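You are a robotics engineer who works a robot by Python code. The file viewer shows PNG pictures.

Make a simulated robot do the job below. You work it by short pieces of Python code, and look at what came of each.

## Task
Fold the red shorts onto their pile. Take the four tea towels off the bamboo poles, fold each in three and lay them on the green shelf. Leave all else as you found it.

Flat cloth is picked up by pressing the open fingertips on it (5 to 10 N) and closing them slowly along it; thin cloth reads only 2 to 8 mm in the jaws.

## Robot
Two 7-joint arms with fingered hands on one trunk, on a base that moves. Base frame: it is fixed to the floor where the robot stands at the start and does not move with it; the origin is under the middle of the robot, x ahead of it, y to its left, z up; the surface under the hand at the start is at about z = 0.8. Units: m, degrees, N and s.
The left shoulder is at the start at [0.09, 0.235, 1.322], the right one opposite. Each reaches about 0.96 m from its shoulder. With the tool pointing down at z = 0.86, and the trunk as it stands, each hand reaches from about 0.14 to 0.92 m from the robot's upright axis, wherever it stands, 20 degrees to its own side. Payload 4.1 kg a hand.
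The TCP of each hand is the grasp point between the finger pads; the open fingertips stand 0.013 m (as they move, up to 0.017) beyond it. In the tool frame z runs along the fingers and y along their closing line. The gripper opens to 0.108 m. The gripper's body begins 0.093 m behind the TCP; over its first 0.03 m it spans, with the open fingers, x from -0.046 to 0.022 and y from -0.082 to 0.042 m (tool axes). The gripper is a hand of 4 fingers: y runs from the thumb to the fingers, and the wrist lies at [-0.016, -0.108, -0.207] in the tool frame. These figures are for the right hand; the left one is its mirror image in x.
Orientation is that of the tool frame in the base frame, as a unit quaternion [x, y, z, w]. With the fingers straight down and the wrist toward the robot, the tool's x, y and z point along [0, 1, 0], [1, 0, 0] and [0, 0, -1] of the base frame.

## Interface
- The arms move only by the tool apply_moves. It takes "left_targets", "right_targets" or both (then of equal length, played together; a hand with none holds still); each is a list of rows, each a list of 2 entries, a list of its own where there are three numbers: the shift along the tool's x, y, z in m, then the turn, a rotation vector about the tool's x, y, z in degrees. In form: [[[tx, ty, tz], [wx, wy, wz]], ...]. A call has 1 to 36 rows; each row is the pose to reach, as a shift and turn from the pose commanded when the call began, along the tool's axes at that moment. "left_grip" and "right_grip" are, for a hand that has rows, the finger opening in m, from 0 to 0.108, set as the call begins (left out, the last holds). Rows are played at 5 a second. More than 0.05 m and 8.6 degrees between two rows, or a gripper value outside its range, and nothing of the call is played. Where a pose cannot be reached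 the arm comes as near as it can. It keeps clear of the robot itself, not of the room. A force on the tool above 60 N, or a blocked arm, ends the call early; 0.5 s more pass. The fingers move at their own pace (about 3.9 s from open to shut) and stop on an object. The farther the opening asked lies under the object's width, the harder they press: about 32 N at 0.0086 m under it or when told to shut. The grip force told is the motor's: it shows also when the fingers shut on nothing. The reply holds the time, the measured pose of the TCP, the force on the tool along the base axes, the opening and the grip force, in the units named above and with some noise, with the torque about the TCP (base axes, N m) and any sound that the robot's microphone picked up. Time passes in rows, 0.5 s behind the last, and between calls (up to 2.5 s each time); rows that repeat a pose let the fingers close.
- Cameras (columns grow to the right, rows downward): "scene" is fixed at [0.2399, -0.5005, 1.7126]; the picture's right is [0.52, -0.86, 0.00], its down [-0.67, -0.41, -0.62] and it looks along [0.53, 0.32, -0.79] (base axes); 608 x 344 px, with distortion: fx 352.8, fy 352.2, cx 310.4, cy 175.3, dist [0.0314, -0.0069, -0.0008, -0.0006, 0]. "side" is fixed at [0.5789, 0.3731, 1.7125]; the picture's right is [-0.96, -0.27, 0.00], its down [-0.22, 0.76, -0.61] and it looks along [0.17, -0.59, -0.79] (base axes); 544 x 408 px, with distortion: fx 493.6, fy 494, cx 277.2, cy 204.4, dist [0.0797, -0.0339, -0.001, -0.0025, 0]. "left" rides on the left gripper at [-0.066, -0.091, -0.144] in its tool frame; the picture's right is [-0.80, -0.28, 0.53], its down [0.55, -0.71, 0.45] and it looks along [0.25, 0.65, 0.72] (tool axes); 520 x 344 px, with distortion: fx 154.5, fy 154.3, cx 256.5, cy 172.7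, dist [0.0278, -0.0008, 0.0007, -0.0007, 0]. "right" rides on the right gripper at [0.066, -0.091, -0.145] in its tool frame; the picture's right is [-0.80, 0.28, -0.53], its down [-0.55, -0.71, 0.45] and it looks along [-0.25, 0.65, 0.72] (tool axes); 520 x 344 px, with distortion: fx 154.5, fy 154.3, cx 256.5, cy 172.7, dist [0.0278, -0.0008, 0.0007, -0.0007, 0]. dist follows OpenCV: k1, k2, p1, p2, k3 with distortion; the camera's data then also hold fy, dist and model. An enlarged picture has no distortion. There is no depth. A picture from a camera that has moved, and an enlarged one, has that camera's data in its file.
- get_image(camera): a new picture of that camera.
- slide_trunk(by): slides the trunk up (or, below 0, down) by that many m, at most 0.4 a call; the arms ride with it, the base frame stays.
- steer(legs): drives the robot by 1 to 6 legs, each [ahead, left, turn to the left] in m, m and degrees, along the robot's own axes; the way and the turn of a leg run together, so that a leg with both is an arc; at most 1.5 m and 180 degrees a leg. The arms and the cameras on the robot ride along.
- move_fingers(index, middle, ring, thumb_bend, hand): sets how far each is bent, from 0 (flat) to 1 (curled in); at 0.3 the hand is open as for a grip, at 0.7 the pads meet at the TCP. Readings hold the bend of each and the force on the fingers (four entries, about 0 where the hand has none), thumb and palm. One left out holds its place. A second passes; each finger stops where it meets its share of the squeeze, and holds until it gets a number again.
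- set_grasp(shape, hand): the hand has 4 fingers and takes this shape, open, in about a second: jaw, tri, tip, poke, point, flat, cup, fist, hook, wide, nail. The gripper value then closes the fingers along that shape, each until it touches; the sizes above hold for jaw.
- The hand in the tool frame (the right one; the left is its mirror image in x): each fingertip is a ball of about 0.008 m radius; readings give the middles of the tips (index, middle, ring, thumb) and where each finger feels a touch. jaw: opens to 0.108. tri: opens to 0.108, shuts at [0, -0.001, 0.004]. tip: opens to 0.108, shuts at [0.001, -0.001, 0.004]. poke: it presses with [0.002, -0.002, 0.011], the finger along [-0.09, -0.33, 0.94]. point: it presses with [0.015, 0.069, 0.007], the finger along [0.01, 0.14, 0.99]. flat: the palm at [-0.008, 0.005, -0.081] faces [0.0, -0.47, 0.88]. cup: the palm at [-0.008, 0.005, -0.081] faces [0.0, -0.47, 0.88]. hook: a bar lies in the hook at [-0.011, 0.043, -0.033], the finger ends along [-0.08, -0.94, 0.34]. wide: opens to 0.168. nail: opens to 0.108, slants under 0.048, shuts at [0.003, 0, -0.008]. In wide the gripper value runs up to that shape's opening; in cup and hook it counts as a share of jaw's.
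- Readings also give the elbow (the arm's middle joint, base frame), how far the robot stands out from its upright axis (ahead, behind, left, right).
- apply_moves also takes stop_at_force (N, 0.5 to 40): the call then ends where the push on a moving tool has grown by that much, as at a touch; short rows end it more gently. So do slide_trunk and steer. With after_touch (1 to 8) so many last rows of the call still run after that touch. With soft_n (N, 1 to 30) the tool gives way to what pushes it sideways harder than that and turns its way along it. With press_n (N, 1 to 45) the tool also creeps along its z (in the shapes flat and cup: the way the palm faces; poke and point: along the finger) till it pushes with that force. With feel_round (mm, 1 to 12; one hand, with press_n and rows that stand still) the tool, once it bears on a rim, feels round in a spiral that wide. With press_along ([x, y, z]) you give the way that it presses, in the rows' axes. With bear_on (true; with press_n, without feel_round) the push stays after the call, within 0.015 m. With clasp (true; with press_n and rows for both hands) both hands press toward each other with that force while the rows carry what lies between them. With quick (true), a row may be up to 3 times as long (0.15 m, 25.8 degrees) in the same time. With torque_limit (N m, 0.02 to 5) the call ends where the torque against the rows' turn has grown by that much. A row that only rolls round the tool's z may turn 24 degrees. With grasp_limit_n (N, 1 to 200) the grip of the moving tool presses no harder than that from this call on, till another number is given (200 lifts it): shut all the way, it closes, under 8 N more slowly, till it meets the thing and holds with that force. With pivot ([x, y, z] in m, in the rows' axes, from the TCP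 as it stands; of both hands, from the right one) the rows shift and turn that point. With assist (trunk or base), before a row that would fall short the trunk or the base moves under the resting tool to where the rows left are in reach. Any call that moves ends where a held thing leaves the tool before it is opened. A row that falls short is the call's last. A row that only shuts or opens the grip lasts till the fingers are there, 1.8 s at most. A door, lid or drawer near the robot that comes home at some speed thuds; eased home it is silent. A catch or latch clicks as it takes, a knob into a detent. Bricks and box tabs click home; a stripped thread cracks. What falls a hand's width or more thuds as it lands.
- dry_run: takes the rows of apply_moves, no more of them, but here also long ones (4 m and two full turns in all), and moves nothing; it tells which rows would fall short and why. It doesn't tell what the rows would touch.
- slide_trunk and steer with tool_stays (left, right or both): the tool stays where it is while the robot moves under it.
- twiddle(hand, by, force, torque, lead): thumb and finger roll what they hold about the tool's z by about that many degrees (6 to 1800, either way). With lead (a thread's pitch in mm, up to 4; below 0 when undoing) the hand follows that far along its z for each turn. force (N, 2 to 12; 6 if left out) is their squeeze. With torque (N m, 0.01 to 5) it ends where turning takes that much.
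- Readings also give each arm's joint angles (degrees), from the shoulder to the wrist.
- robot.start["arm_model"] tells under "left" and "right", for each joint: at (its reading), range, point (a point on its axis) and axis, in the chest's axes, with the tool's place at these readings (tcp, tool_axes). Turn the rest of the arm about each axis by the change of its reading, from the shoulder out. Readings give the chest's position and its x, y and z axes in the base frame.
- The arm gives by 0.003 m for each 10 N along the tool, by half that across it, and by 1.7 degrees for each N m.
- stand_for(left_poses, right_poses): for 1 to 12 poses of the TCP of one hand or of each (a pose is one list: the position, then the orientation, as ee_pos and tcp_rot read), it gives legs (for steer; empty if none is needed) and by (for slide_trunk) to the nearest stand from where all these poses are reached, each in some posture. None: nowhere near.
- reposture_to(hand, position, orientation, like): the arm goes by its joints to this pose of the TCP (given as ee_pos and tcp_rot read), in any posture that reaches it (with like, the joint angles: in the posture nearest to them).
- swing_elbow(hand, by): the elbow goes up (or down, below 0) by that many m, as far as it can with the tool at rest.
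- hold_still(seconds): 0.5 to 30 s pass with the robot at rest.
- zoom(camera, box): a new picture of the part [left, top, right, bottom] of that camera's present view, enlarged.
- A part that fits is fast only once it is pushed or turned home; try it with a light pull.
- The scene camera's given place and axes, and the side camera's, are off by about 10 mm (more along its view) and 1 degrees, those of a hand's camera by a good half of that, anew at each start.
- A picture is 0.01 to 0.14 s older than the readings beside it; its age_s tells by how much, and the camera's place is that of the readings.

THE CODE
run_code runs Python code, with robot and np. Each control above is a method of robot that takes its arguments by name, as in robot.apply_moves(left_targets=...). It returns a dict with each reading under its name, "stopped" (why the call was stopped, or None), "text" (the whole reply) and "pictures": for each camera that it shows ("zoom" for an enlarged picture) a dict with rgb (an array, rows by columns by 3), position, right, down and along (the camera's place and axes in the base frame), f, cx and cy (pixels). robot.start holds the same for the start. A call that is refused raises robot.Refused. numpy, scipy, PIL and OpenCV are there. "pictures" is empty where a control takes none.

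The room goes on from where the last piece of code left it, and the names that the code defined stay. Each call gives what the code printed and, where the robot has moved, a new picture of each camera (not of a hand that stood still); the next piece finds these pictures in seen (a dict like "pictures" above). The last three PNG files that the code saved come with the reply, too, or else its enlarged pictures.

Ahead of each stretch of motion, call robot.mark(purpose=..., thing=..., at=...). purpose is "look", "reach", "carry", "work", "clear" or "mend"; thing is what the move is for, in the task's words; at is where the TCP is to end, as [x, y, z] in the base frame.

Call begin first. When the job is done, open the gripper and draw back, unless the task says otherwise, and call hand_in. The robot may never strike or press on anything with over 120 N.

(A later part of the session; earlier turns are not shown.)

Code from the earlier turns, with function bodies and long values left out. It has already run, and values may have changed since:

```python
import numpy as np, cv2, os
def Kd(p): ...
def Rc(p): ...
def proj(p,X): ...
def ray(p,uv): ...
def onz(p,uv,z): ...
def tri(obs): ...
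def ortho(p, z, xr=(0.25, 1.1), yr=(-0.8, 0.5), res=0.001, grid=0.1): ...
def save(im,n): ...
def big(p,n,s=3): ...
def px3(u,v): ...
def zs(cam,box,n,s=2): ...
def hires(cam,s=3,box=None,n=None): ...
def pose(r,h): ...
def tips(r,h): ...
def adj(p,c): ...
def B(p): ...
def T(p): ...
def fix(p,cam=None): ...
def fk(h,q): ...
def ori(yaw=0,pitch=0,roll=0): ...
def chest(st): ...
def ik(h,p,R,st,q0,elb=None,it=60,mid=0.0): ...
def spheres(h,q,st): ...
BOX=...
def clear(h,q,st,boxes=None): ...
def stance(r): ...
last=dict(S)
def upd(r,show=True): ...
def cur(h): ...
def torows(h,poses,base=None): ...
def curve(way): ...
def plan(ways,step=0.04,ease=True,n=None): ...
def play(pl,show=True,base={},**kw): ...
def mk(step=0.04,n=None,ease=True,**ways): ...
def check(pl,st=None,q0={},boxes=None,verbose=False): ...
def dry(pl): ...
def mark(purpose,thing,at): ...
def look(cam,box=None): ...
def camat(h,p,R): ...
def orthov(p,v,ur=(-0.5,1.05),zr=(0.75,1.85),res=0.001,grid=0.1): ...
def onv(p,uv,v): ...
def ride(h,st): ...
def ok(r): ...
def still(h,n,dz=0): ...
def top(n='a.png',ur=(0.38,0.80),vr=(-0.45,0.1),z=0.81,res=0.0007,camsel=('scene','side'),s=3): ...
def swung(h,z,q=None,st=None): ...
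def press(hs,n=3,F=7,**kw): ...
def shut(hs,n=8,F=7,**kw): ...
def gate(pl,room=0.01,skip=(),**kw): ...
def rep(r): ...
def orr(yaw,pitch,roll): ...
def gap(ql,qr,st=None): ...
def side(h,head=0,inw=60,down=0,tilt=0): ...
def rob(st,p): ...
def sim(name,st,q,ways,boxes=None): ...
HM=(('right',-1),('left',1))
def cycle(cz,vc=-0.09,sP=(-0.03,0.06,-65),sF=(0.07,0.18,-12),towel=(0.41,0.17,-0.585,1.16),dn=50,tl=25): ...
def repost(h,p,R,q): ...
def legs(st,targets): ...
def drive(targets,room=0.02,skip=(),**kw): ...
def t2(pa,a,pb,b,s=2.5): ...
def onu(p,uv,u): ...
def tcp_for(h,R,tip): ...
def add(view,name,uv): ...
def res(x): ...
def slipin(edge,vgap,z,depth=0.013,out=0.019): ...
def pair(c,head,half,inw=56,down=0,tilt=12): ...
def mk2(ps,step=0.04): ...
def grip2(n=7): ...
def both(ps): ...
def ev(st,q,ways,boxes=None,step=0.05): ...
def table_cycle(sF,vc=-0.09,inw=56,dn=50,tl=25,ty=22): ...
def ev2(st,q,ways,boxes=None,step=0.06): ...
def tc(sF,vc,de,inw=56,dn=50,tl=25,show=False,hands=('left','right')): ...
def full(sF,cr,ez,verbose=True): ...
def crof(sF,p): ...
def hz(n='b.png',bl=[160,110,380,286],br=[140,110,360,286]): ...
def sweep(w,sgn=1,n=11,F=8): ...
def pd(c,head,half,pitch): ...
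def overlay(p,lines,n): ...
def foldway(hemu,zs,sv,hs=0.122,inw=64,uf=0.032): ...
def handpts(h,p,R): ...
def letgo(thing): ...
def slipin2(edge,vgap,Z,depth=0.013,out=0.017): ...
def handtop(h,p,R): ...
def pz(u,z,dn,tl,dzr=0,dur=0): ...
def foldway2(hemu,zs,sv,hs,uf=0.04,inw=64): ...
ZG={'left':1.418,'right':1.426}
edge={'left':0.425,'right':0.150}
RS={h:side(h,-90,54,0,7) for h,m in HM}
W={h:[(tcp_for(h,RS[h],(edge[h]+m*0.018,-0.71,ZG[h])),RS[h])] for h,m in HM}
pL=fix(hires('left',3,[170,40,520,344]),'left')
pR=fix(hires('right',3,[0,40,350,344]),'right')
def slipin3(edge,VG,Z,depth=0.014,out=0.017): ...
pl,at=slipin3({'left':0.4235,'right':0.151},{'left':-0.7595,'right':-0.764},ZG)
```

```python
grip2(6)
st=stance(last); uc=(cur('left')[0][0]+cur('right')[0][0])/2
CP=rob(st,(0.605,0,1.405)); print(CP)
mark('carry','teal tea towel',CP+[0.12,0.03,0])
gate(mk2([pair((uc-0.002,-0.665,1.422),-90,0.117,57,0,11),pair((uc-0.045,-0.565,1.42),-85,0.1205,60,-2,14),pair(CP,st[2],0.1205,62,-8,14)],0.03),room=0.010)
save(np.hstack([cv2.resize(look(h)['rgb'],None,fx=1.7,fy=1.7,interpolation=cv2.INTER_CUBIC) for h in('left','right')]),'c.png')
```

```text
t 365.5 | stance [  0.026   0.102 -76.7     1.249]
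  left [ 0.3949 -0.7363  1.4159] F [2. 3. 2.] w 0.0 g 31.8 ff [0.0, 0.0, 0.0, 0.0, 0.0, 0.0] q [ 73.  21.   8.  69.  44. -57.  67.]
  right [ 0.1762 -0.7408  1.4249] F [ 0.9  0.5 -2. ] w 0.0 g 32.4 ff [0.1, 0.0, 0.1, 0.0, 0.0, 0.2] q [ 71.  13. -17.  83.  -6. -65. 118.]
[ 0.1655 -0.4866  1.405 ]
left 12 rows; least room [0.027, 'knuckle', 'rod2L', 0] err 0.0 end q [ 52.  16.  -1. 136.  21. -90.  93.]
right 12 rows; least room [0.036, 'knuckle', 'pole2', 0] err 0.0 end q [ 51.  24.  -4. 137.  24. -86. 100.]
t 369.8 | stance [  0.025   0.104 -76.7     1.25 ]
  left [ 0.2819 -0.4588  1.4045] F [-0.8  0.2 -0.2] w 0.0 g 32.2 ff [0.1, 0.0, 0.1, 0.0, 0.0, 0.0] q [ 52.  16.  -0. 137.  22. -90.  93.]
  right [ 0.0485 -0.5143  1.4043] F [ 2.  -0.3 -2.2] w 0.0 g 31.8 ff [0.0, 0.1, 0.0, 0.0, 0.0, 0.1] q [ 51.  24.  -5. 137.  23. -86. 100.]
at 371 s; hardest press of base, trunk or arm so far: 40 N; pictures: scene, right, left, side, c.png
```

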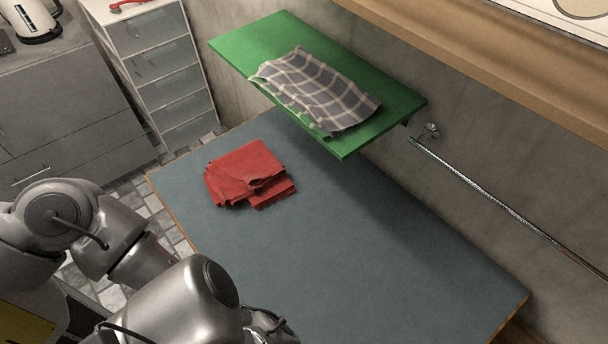

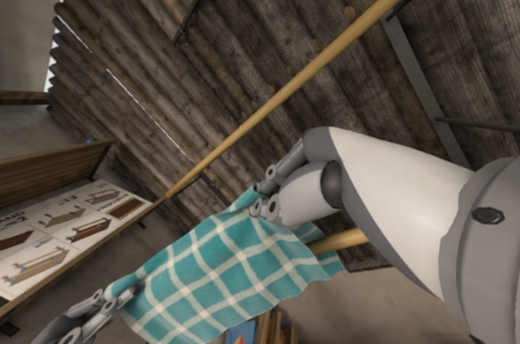

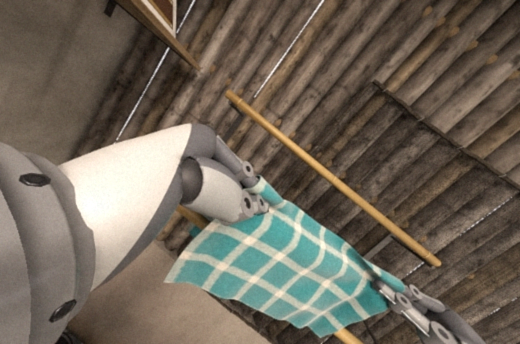

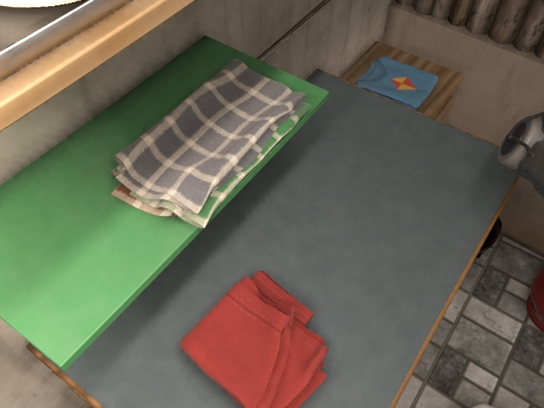

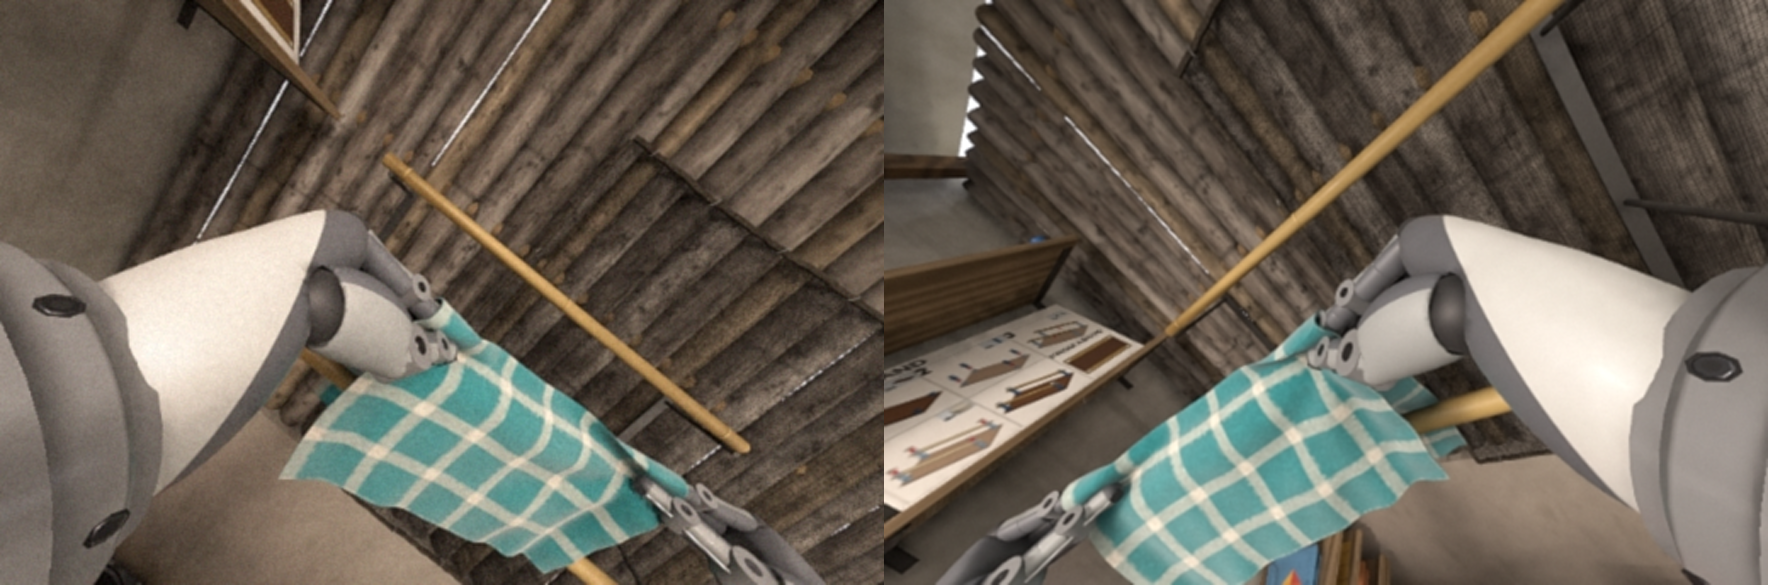

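```python
mark('carry','teal tea towel',(0.605,0.275,1.405))
drive([(-0.015,0.29,-73),(0.0,0.152,0)],room=0.02)
big(look('scene',[150,0,400,200]),'a.png',1.6); big(look('side',[150,0,480,330]),'b.png',1.6)
save(np.hstack([cv2.resize(look(h)['rgb'],None,fx=1.7,fy=1.7,interpolation=cv2.INTER_CUBIC) for h in('left','right')]),'c.png')
```

```text
drive: least room (np.float64(0.064), 'knuckle', 'upshelf', 'left')
t 376.8 | stance [ 0.002  0.158 -2.3    1.25 ]
  left [0.6132 0.2532 1.4046] F [-1.8  1.5  2.1] w 0.0 g 31.8 ff [0.1, 0.1, 0.0, 0.0, 0.0, 0.1] q [ 52.  16.  -0. 137.  22. -89.  93.]
  right [0.6027 0.0137 1.4045] F [ 1.3  3.2 -2. ] w 0.0 g 31.7 ff [0.0, 0.1, 0.0, 0.1, 0.0, 0.0] q [ 51.  24.  -5. 137.  23. -86. 100.]
at 378 s; hardest press of base, trunk or arm so far: 40 N; pictures: scene, right, left, side, a.png, b.png, c.png
```

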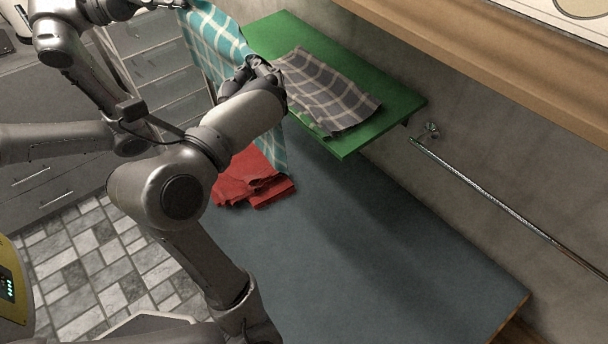

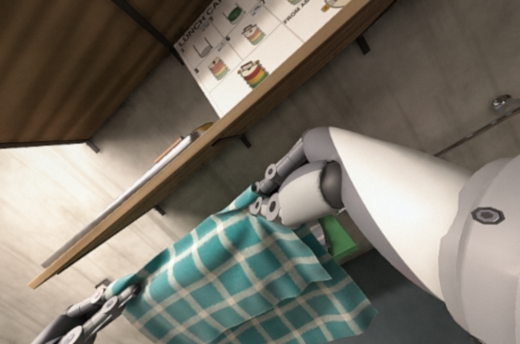

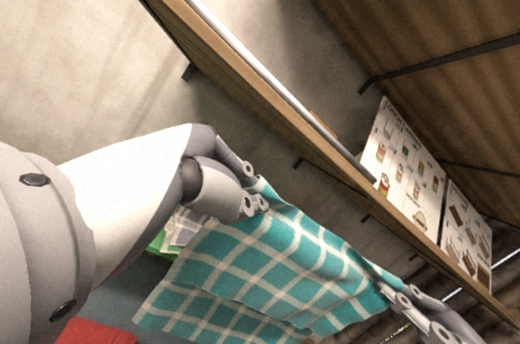

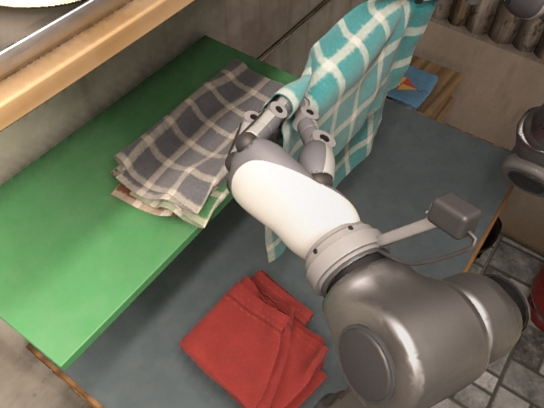

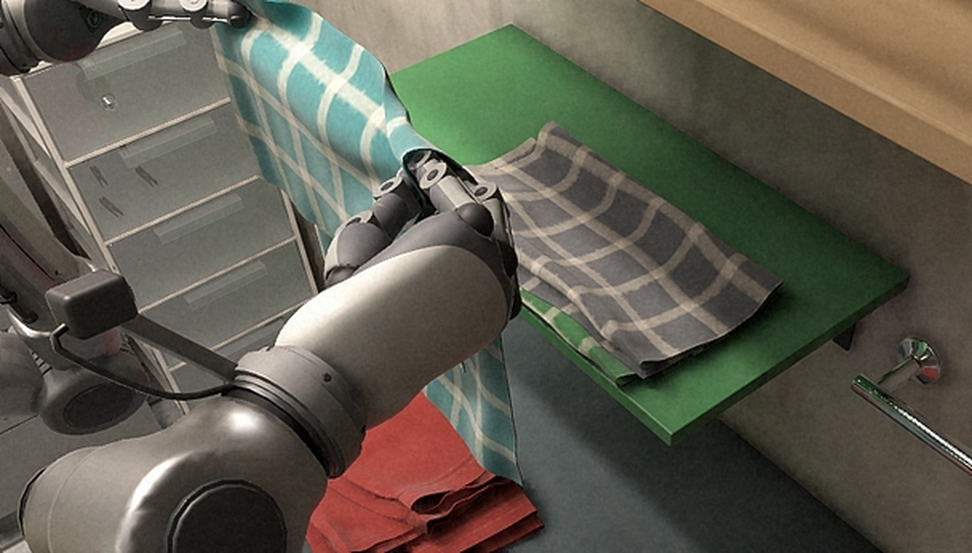

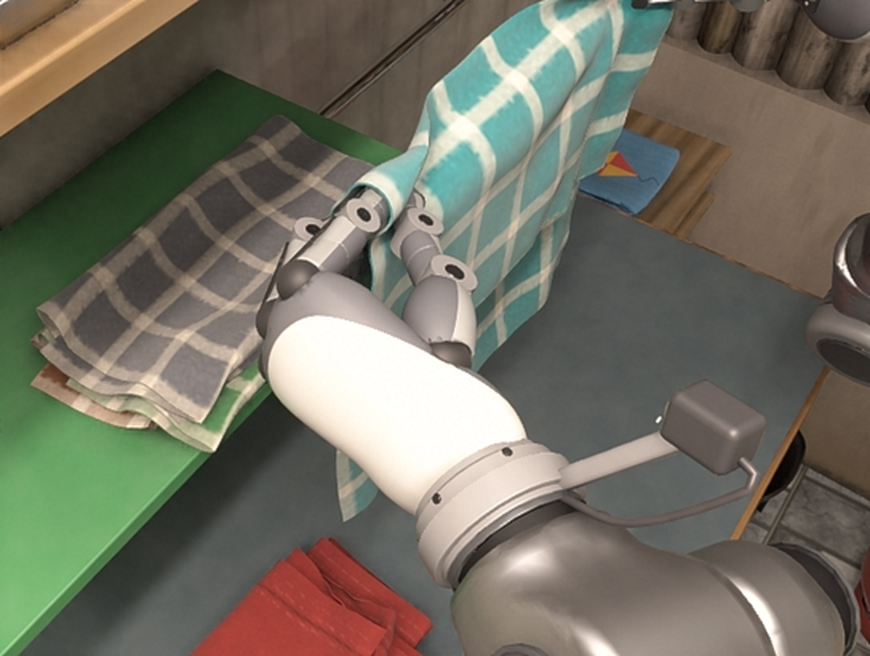

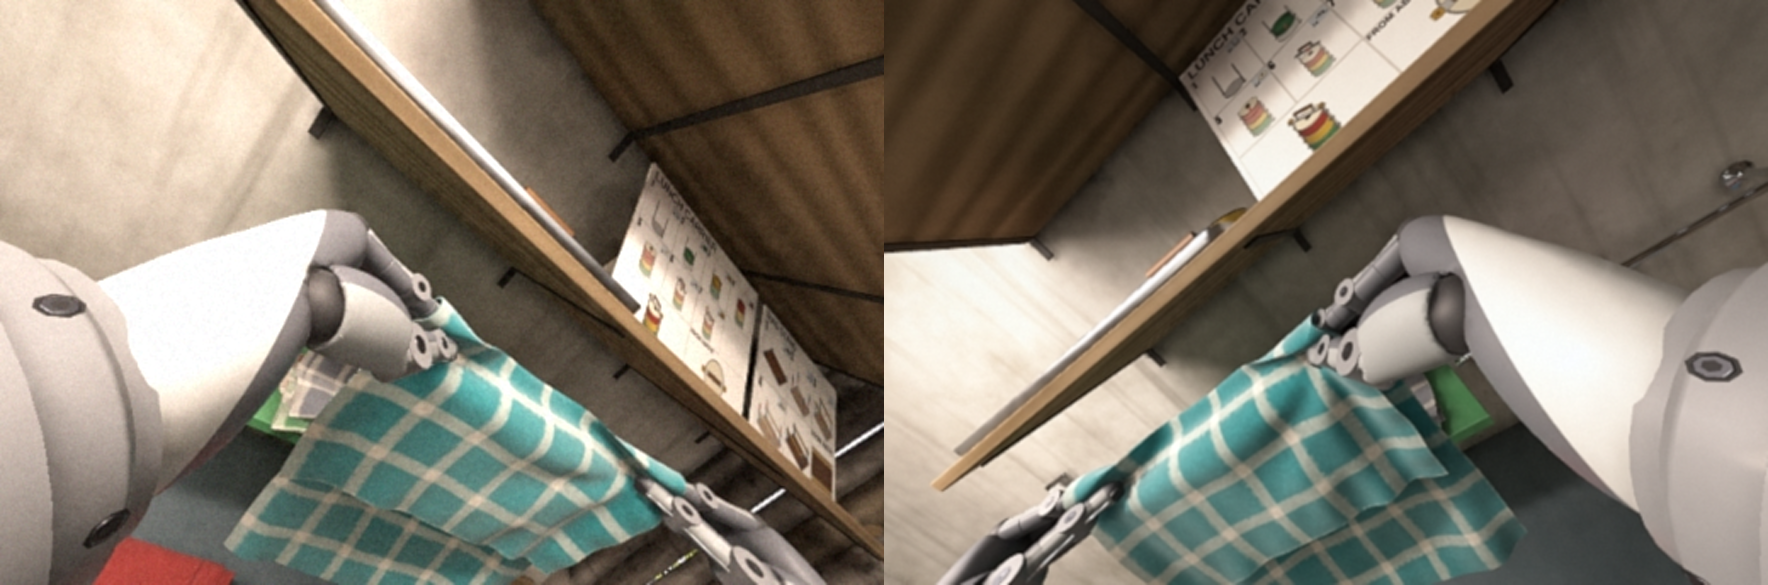

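```python
ps=look('side',[150,0,480,330]); pc=look('scene',[150,0,400,200]); pl_=look('left'); pr_=look('right')
print('hem L',tri([(ps,np.array([343,520])/1.6),(pl_,np.array([226,545])/1.7)]))
print('hem R',tri([(pc,np.array([520,485])/1.6),(pr_,np.array([1510-884,565])/1.7)]))
pa=look('scene',[235,35,395,150]); pb=look('side',[100,50,330,235]); big(pa,'a.png',2); big(pb,'b.png',2)
```

```text
hem L (array([0.6319, 0.2757, 1.1348]), [0.7, 0.9])
hem R (array([0.6435, 0.024 , 1.0911]), [1.5, 1.9])
at 378 s; hardest press of base, trunk or arm so far: 40 N; pictures: a.png, b.png
```

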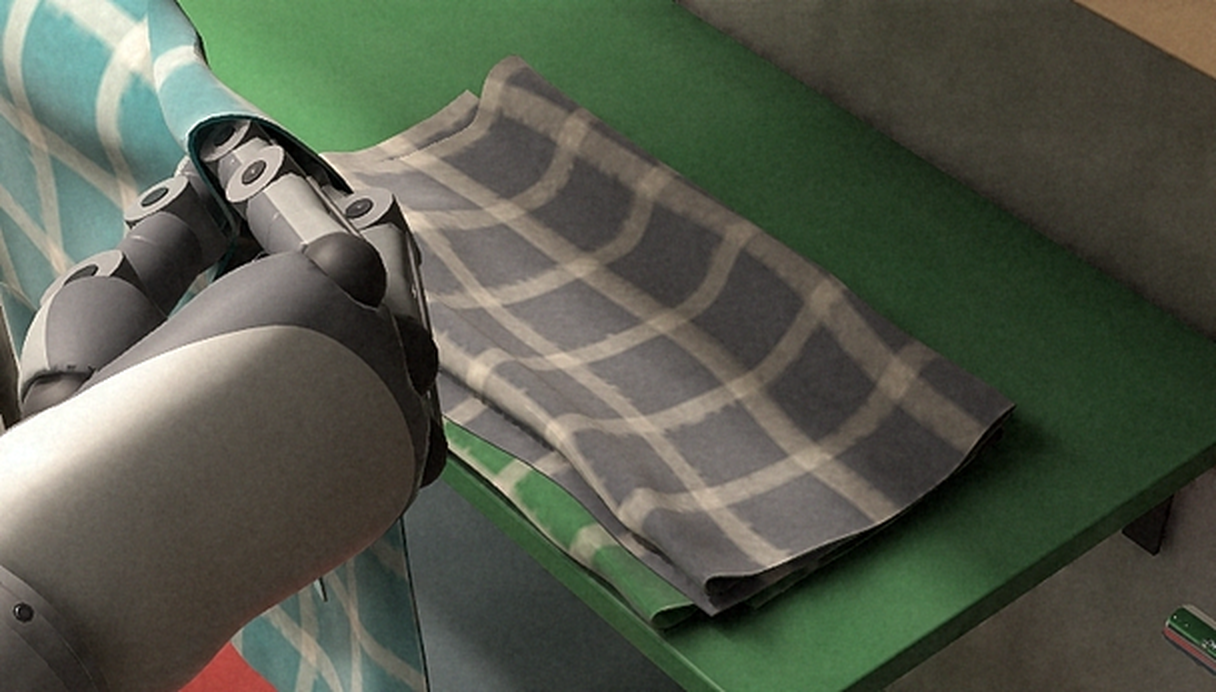

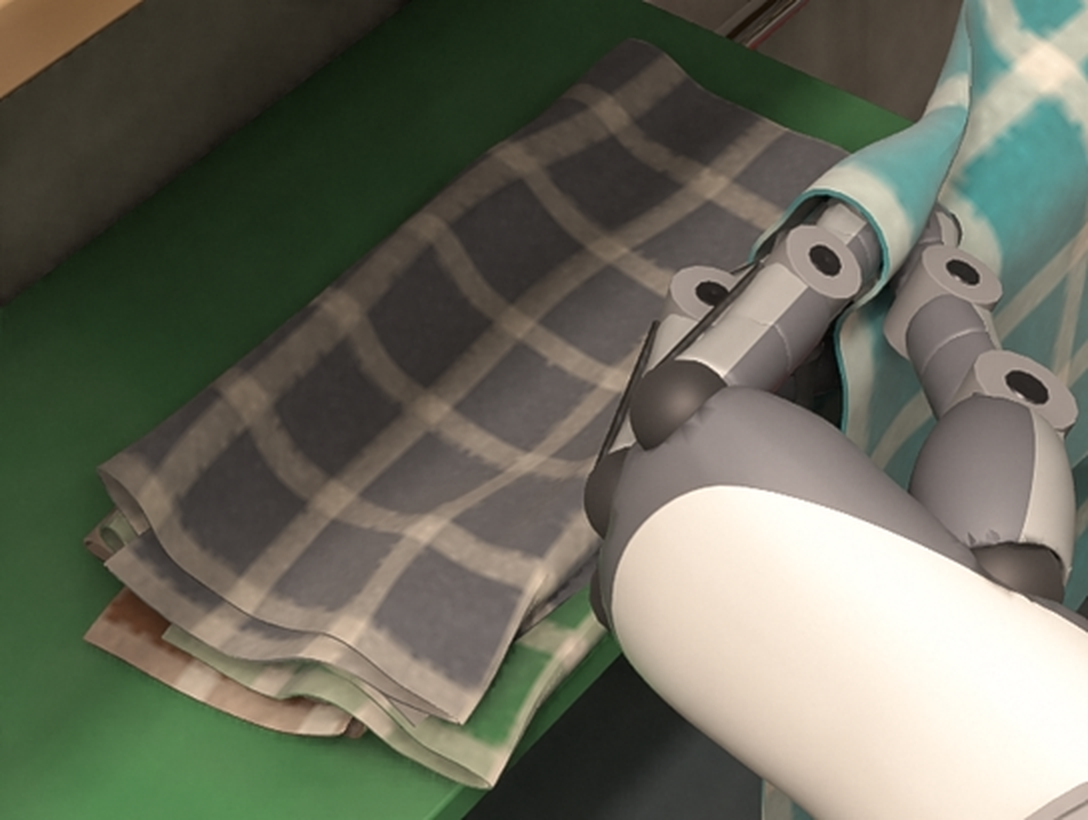

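```python
sv=0.152; hs=0.121
mark('carry','teal tea towel',(0.713,sv+hs,1.454))
pl=mk2([pz(0.645,1.437,-22,8),pz(0.683,1.453,-30,4),pz(0.713,1.454,-32,3)],0.028)
print(max(max(handtop(h,p,R)[:7]) for h in pl for p,R in pl[h]))
gate(pl,room=0.008)
top('a.png',ur=(0.66,1.03),vr=(-0.07,0.40),z=1.18)
ps=look('side',[170,30,370,230]); pc=look('scene',[215,30,385,170]); big(ps,'b.png',2); big(pc,'c.png',2)
```

```text
1.486
left 8 rows; least room [0.016, 'knuckle', 'upshelf', 5] err 0.0 end q [ 50.  13.   4. 114.  27. -44.  74.]
right 8 rows; least room [0.016, 'knuckle', 'upshelf', 5] err 0.0 end q [ 51.  17.  -3. 110.  27. -37.  82.]
t 379.9 | stance [ 0.003  0.158 -2.3    1.25 ]
  left [0.7133 0.2734 1.4543] F [-2.6 -2.2  1.2] w 0.0 g 32.6 ff [0.1, 0.0, 0.0, 0.1, 0.1, 0.1] q [ 50.  13.   5. 115.  28. -45.  74.]
  right [0.7135 0.0311 1.4542] F [ 0.   2.3 -3.5] w 0.0 g 31.8 ff [0.1, 0.0, 0.0, 0.0, 0.0, 0.0] q [ 52.  16.  -3. 111.  27. -38.  82.]
at 382 s; hardest press of base, trunk or arm so far: 40 N; pictures: scene, right, left, side, a.png, b.png, c.png
```

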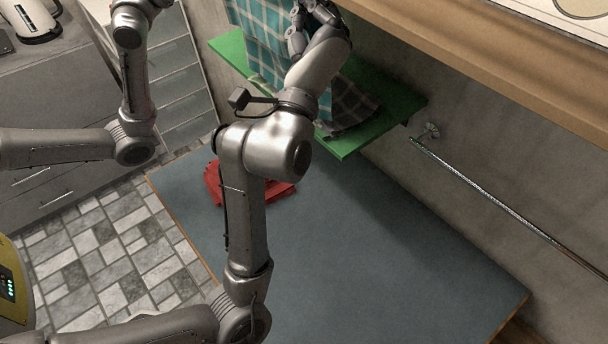

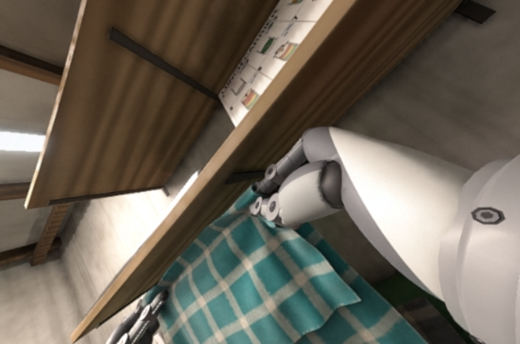

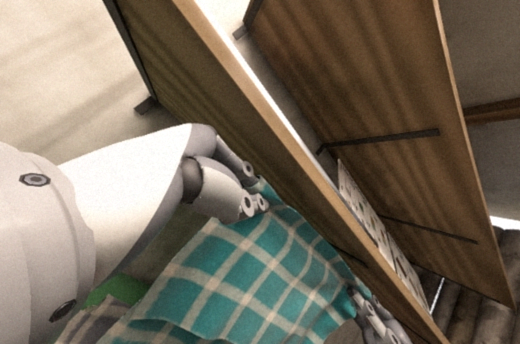

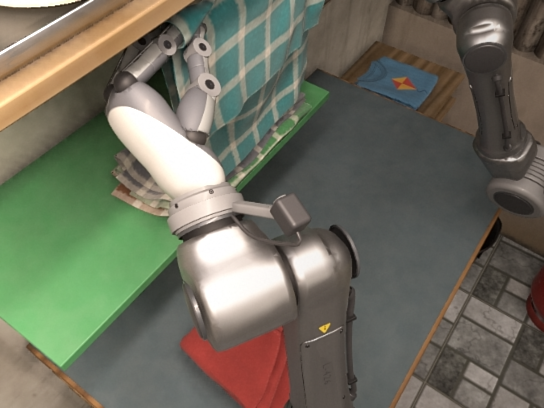

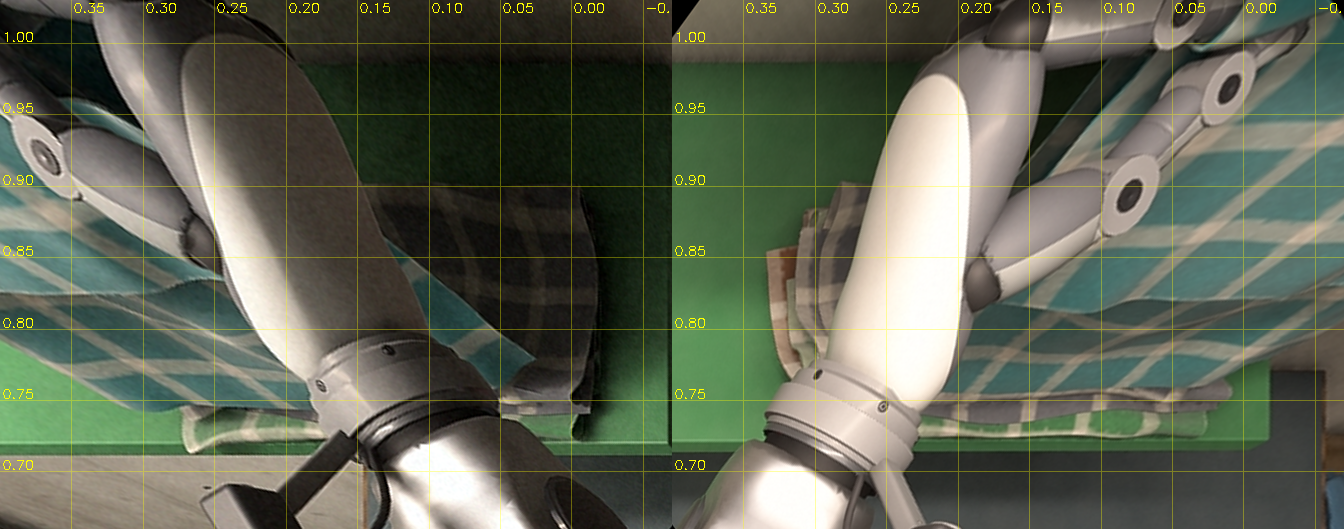

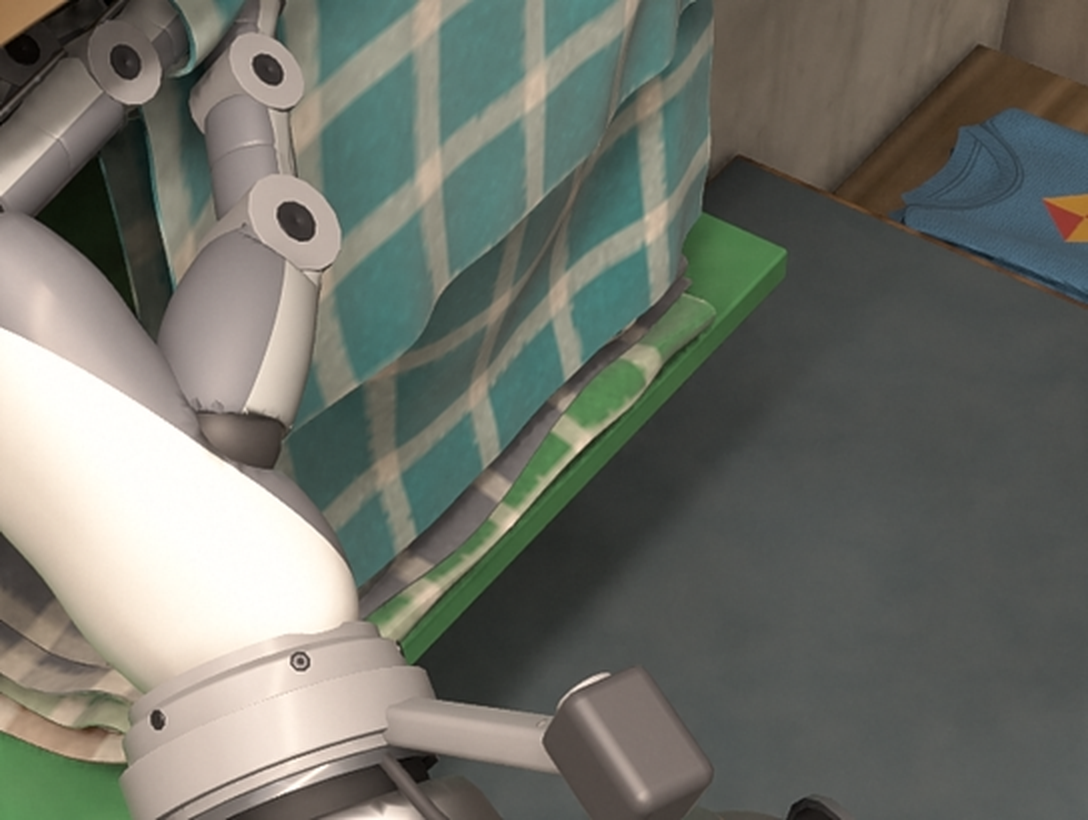

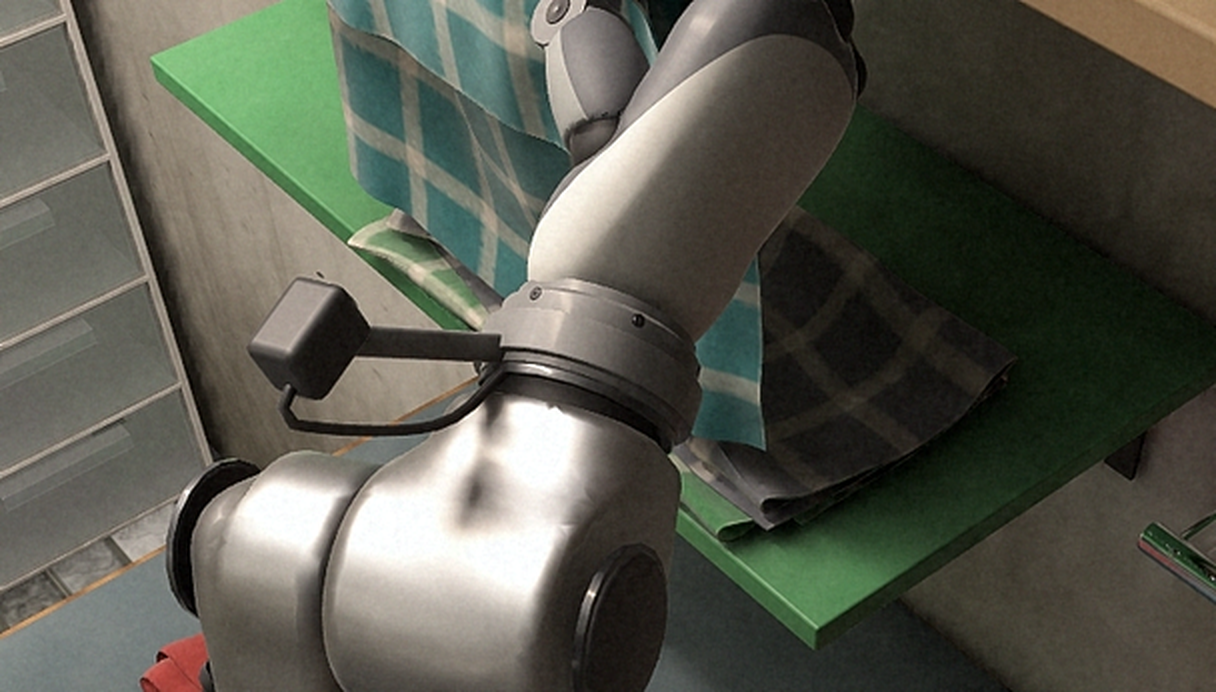

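```python
sv=0.149
mark('carry','teal tea towel',(0.83,sv+hs,1.367))
pl=mk2([pz(0.733,1.451,-32,3,-0.010,-0.008),pz(0.752,1.438,-30,5,-0.016,-0.008),pz(0.785,1.41,-26,9,-0.014,-0.005),pz(0.83,1.367,-19,13,-0.012,-0.002)],0.019)
gate(pl,room=0.008)
top('a.png',ur=(0.70,1.03),vr=(-0.07,0.40),z=1.18)
```

```text
left 10 rows; least room [0.017, 'knuckle', 'upshelf', 0] err 0.0 end q [ 54.  15.   1.  95.  28. -45.  69.]
right 10 rows; least room [0.022, 'knuckle', 'upshelf', 0] err 0.0 end q [ 54.  20.  -8.  92.  31. -37.  76.]
t 384.6 | stance [ 0.003  0.158 -2.3    1.25 ]
  left [0.8294 0.2697 1.3665] F [-1.8 -2.  -1. ] w 0.0 g 32.6 ff [0.0, 0.0, 0.1, 0.1, 0.0, 0.1] q [ 54.  15.   2.  97.  28. -45.  70.]
  right [0.8275 0.0277 1.355 ] F [-0.4  3.3 -3.2] w 0.0 g 32.2 ff [0.0, 0.0, 0.0, 0.0, 0.0, 0.0] q [ 54.  19.  -8.  93.  30. -38.  76.]
at 385 s; hardest press of base, trunk or arm so far: 40 N; pictures: scene, right, left, side, a.png
```

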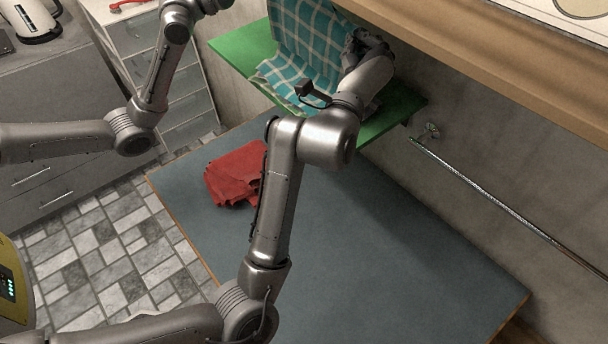

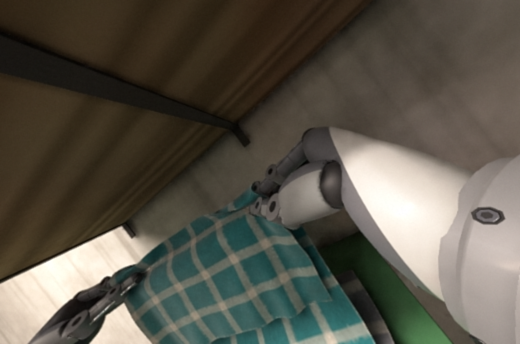

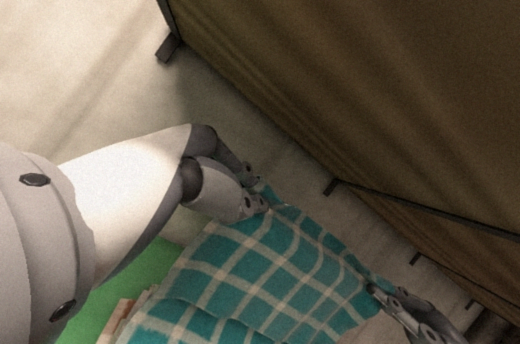

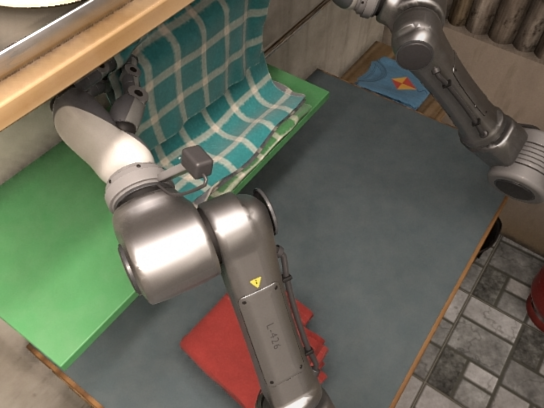

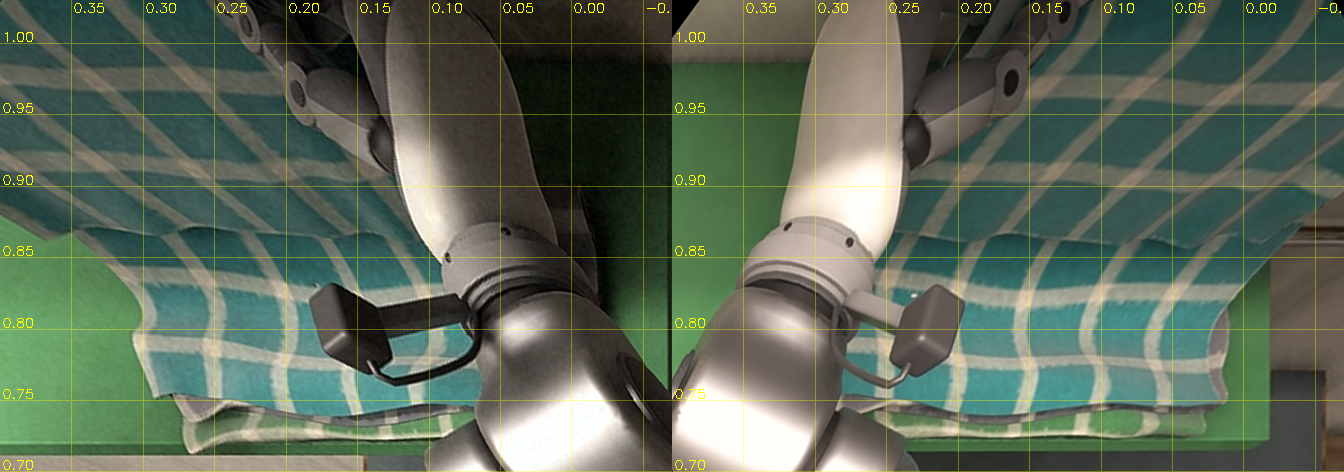

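```python
print(cur('left'), cur('right'))
top('a.png',ur=(0.70,1.03),vr=(-0.07,0.40),z=1.18)
```

```text
(array([0.8294, 0.2697, 1.3665]), Rotation.from_matrix(array([[ 0.318 ,  0.8162,  0.4824],
                            [ 0.2233,  0.43  , -0.8748],
                            [-0.9214,  0.3859, -0.0455]]))) (array([0.8275, 0.0277, 1.355 ]), Rotation.from_matrix(array([[-0.3178,  0.8172,  0.4808],
                            [ 0.226 , -0.4272,  0.8755],
                            [ 0.9208,  0.3869, -0.0489]])))
at 385 s; hardest press of base, trunk or arm so far: 40 N; pictures: a.png
```

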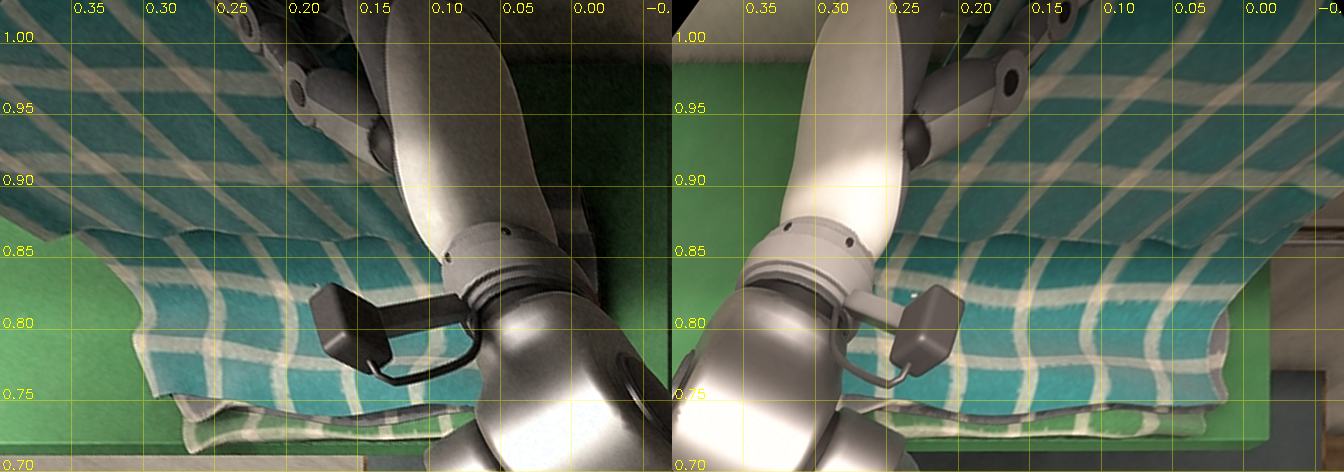

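```python
hz('b.png',[100,60,420,320],[100,60,420,320])
save(np.hstack([cv2.resize(look('scene',[100,0,500,300])['rgb'],(800,600),interpolation=cv2.INTER_CUBIC),cv2.resize(look('side',[0,20,400,320])['rgb'],(800,600),interpolation=cv2.INTER_CUBIC)]),'c.png')
```

```text
at 385 s; hardest press of base, trunk or arm so far: 40 N; pictures: b.png, c.png
```

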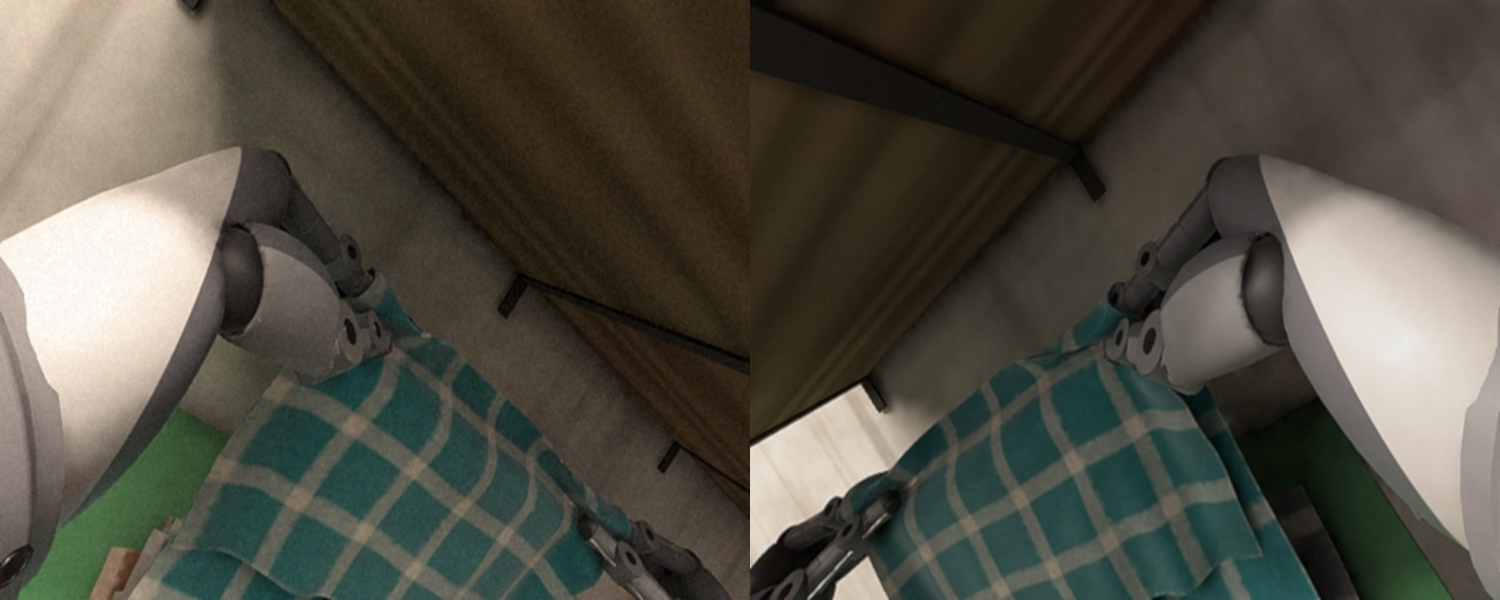

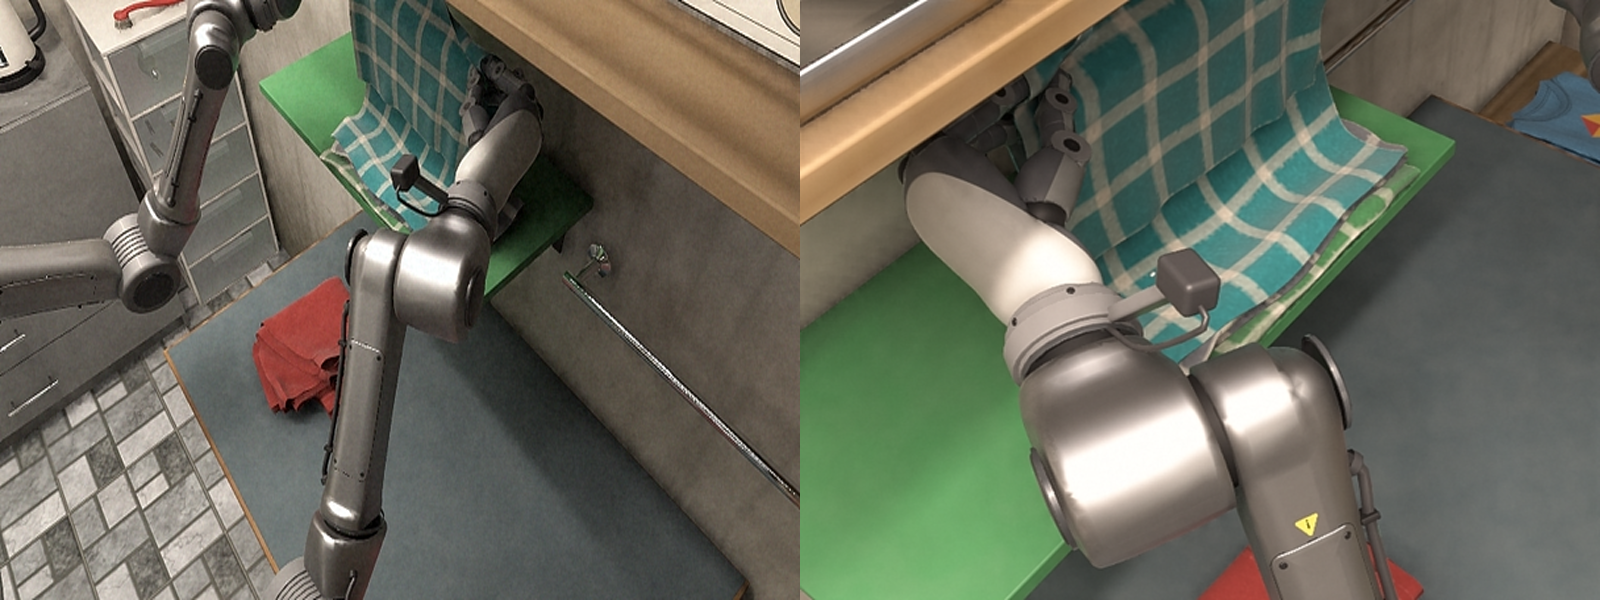

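```python
W={}
for h,m in HM:
    u0={'left':0.751,'right':0.748}[h]; z={'left':1.182,'right':1.174}[h]; v=sv+m*hs
    W[h]=[((u0+0.120,v,z+0.173),side(h,0,64,-14,16)),((u0+0.147,v,z+0.152),side(h,0,64,-12,18)),((u0+0.135,v,z+0.126),side(h,0,64,-13,20)),((u0+0.099,v,z+0.089),side(h,0,64,-17,23)),((u0+0.064,v-m*0.001,z+0.057),side(h,0,64,-22,25)),((u0+0.045,v-m*0.001,z+0.044),side(h,0,64,-25,25))]
mark('work','teal tea towel',W['left'][-1][0])
gate(mk(step=0.02,**W),room=0.003)
top('a.png',ur=(0.70,1.03),vr=(-0.07,0.40),z=1.18)
hz('b.png')
```

```text
right 13 rows; least room [0.024, 'palm', 'shelf', 12] err 0.0 end q [ 38.  17. -13.  98.  21. -27.  66.]
left 13 rows; least room [0.03, 'palm', 'shelf', 12] err 0.0 end q [ 37.  13.  -5. 103.  22. -33.  59.]
t 389.2 | stance [ 0.002  0.158 -2.3    1.25 ]
  left [0.7956 0.2697 1.2258] F [-0.6 -0.4  0.6] w 0.0 g 31.7 ff [0.1, 0.0, 0.0, 0.0, 0.0, 0.0] q [ 37.  13.  -4. 104.  22. -35.  58.]
  right [0.7934 0.0295 1.2179] F [-0.7  2.9 -2.4] w 0.0 g 32.0 ff [0.0, 0.1, 0.0, 0.0, 0.0, 0.0] q [ 38.  17. -13.  99.  20. -27.  67.]
at 389 s; hardest press of base, trunk or arm so far: 40 N; pictures: scene, right, left, side, a.png, b.png
```

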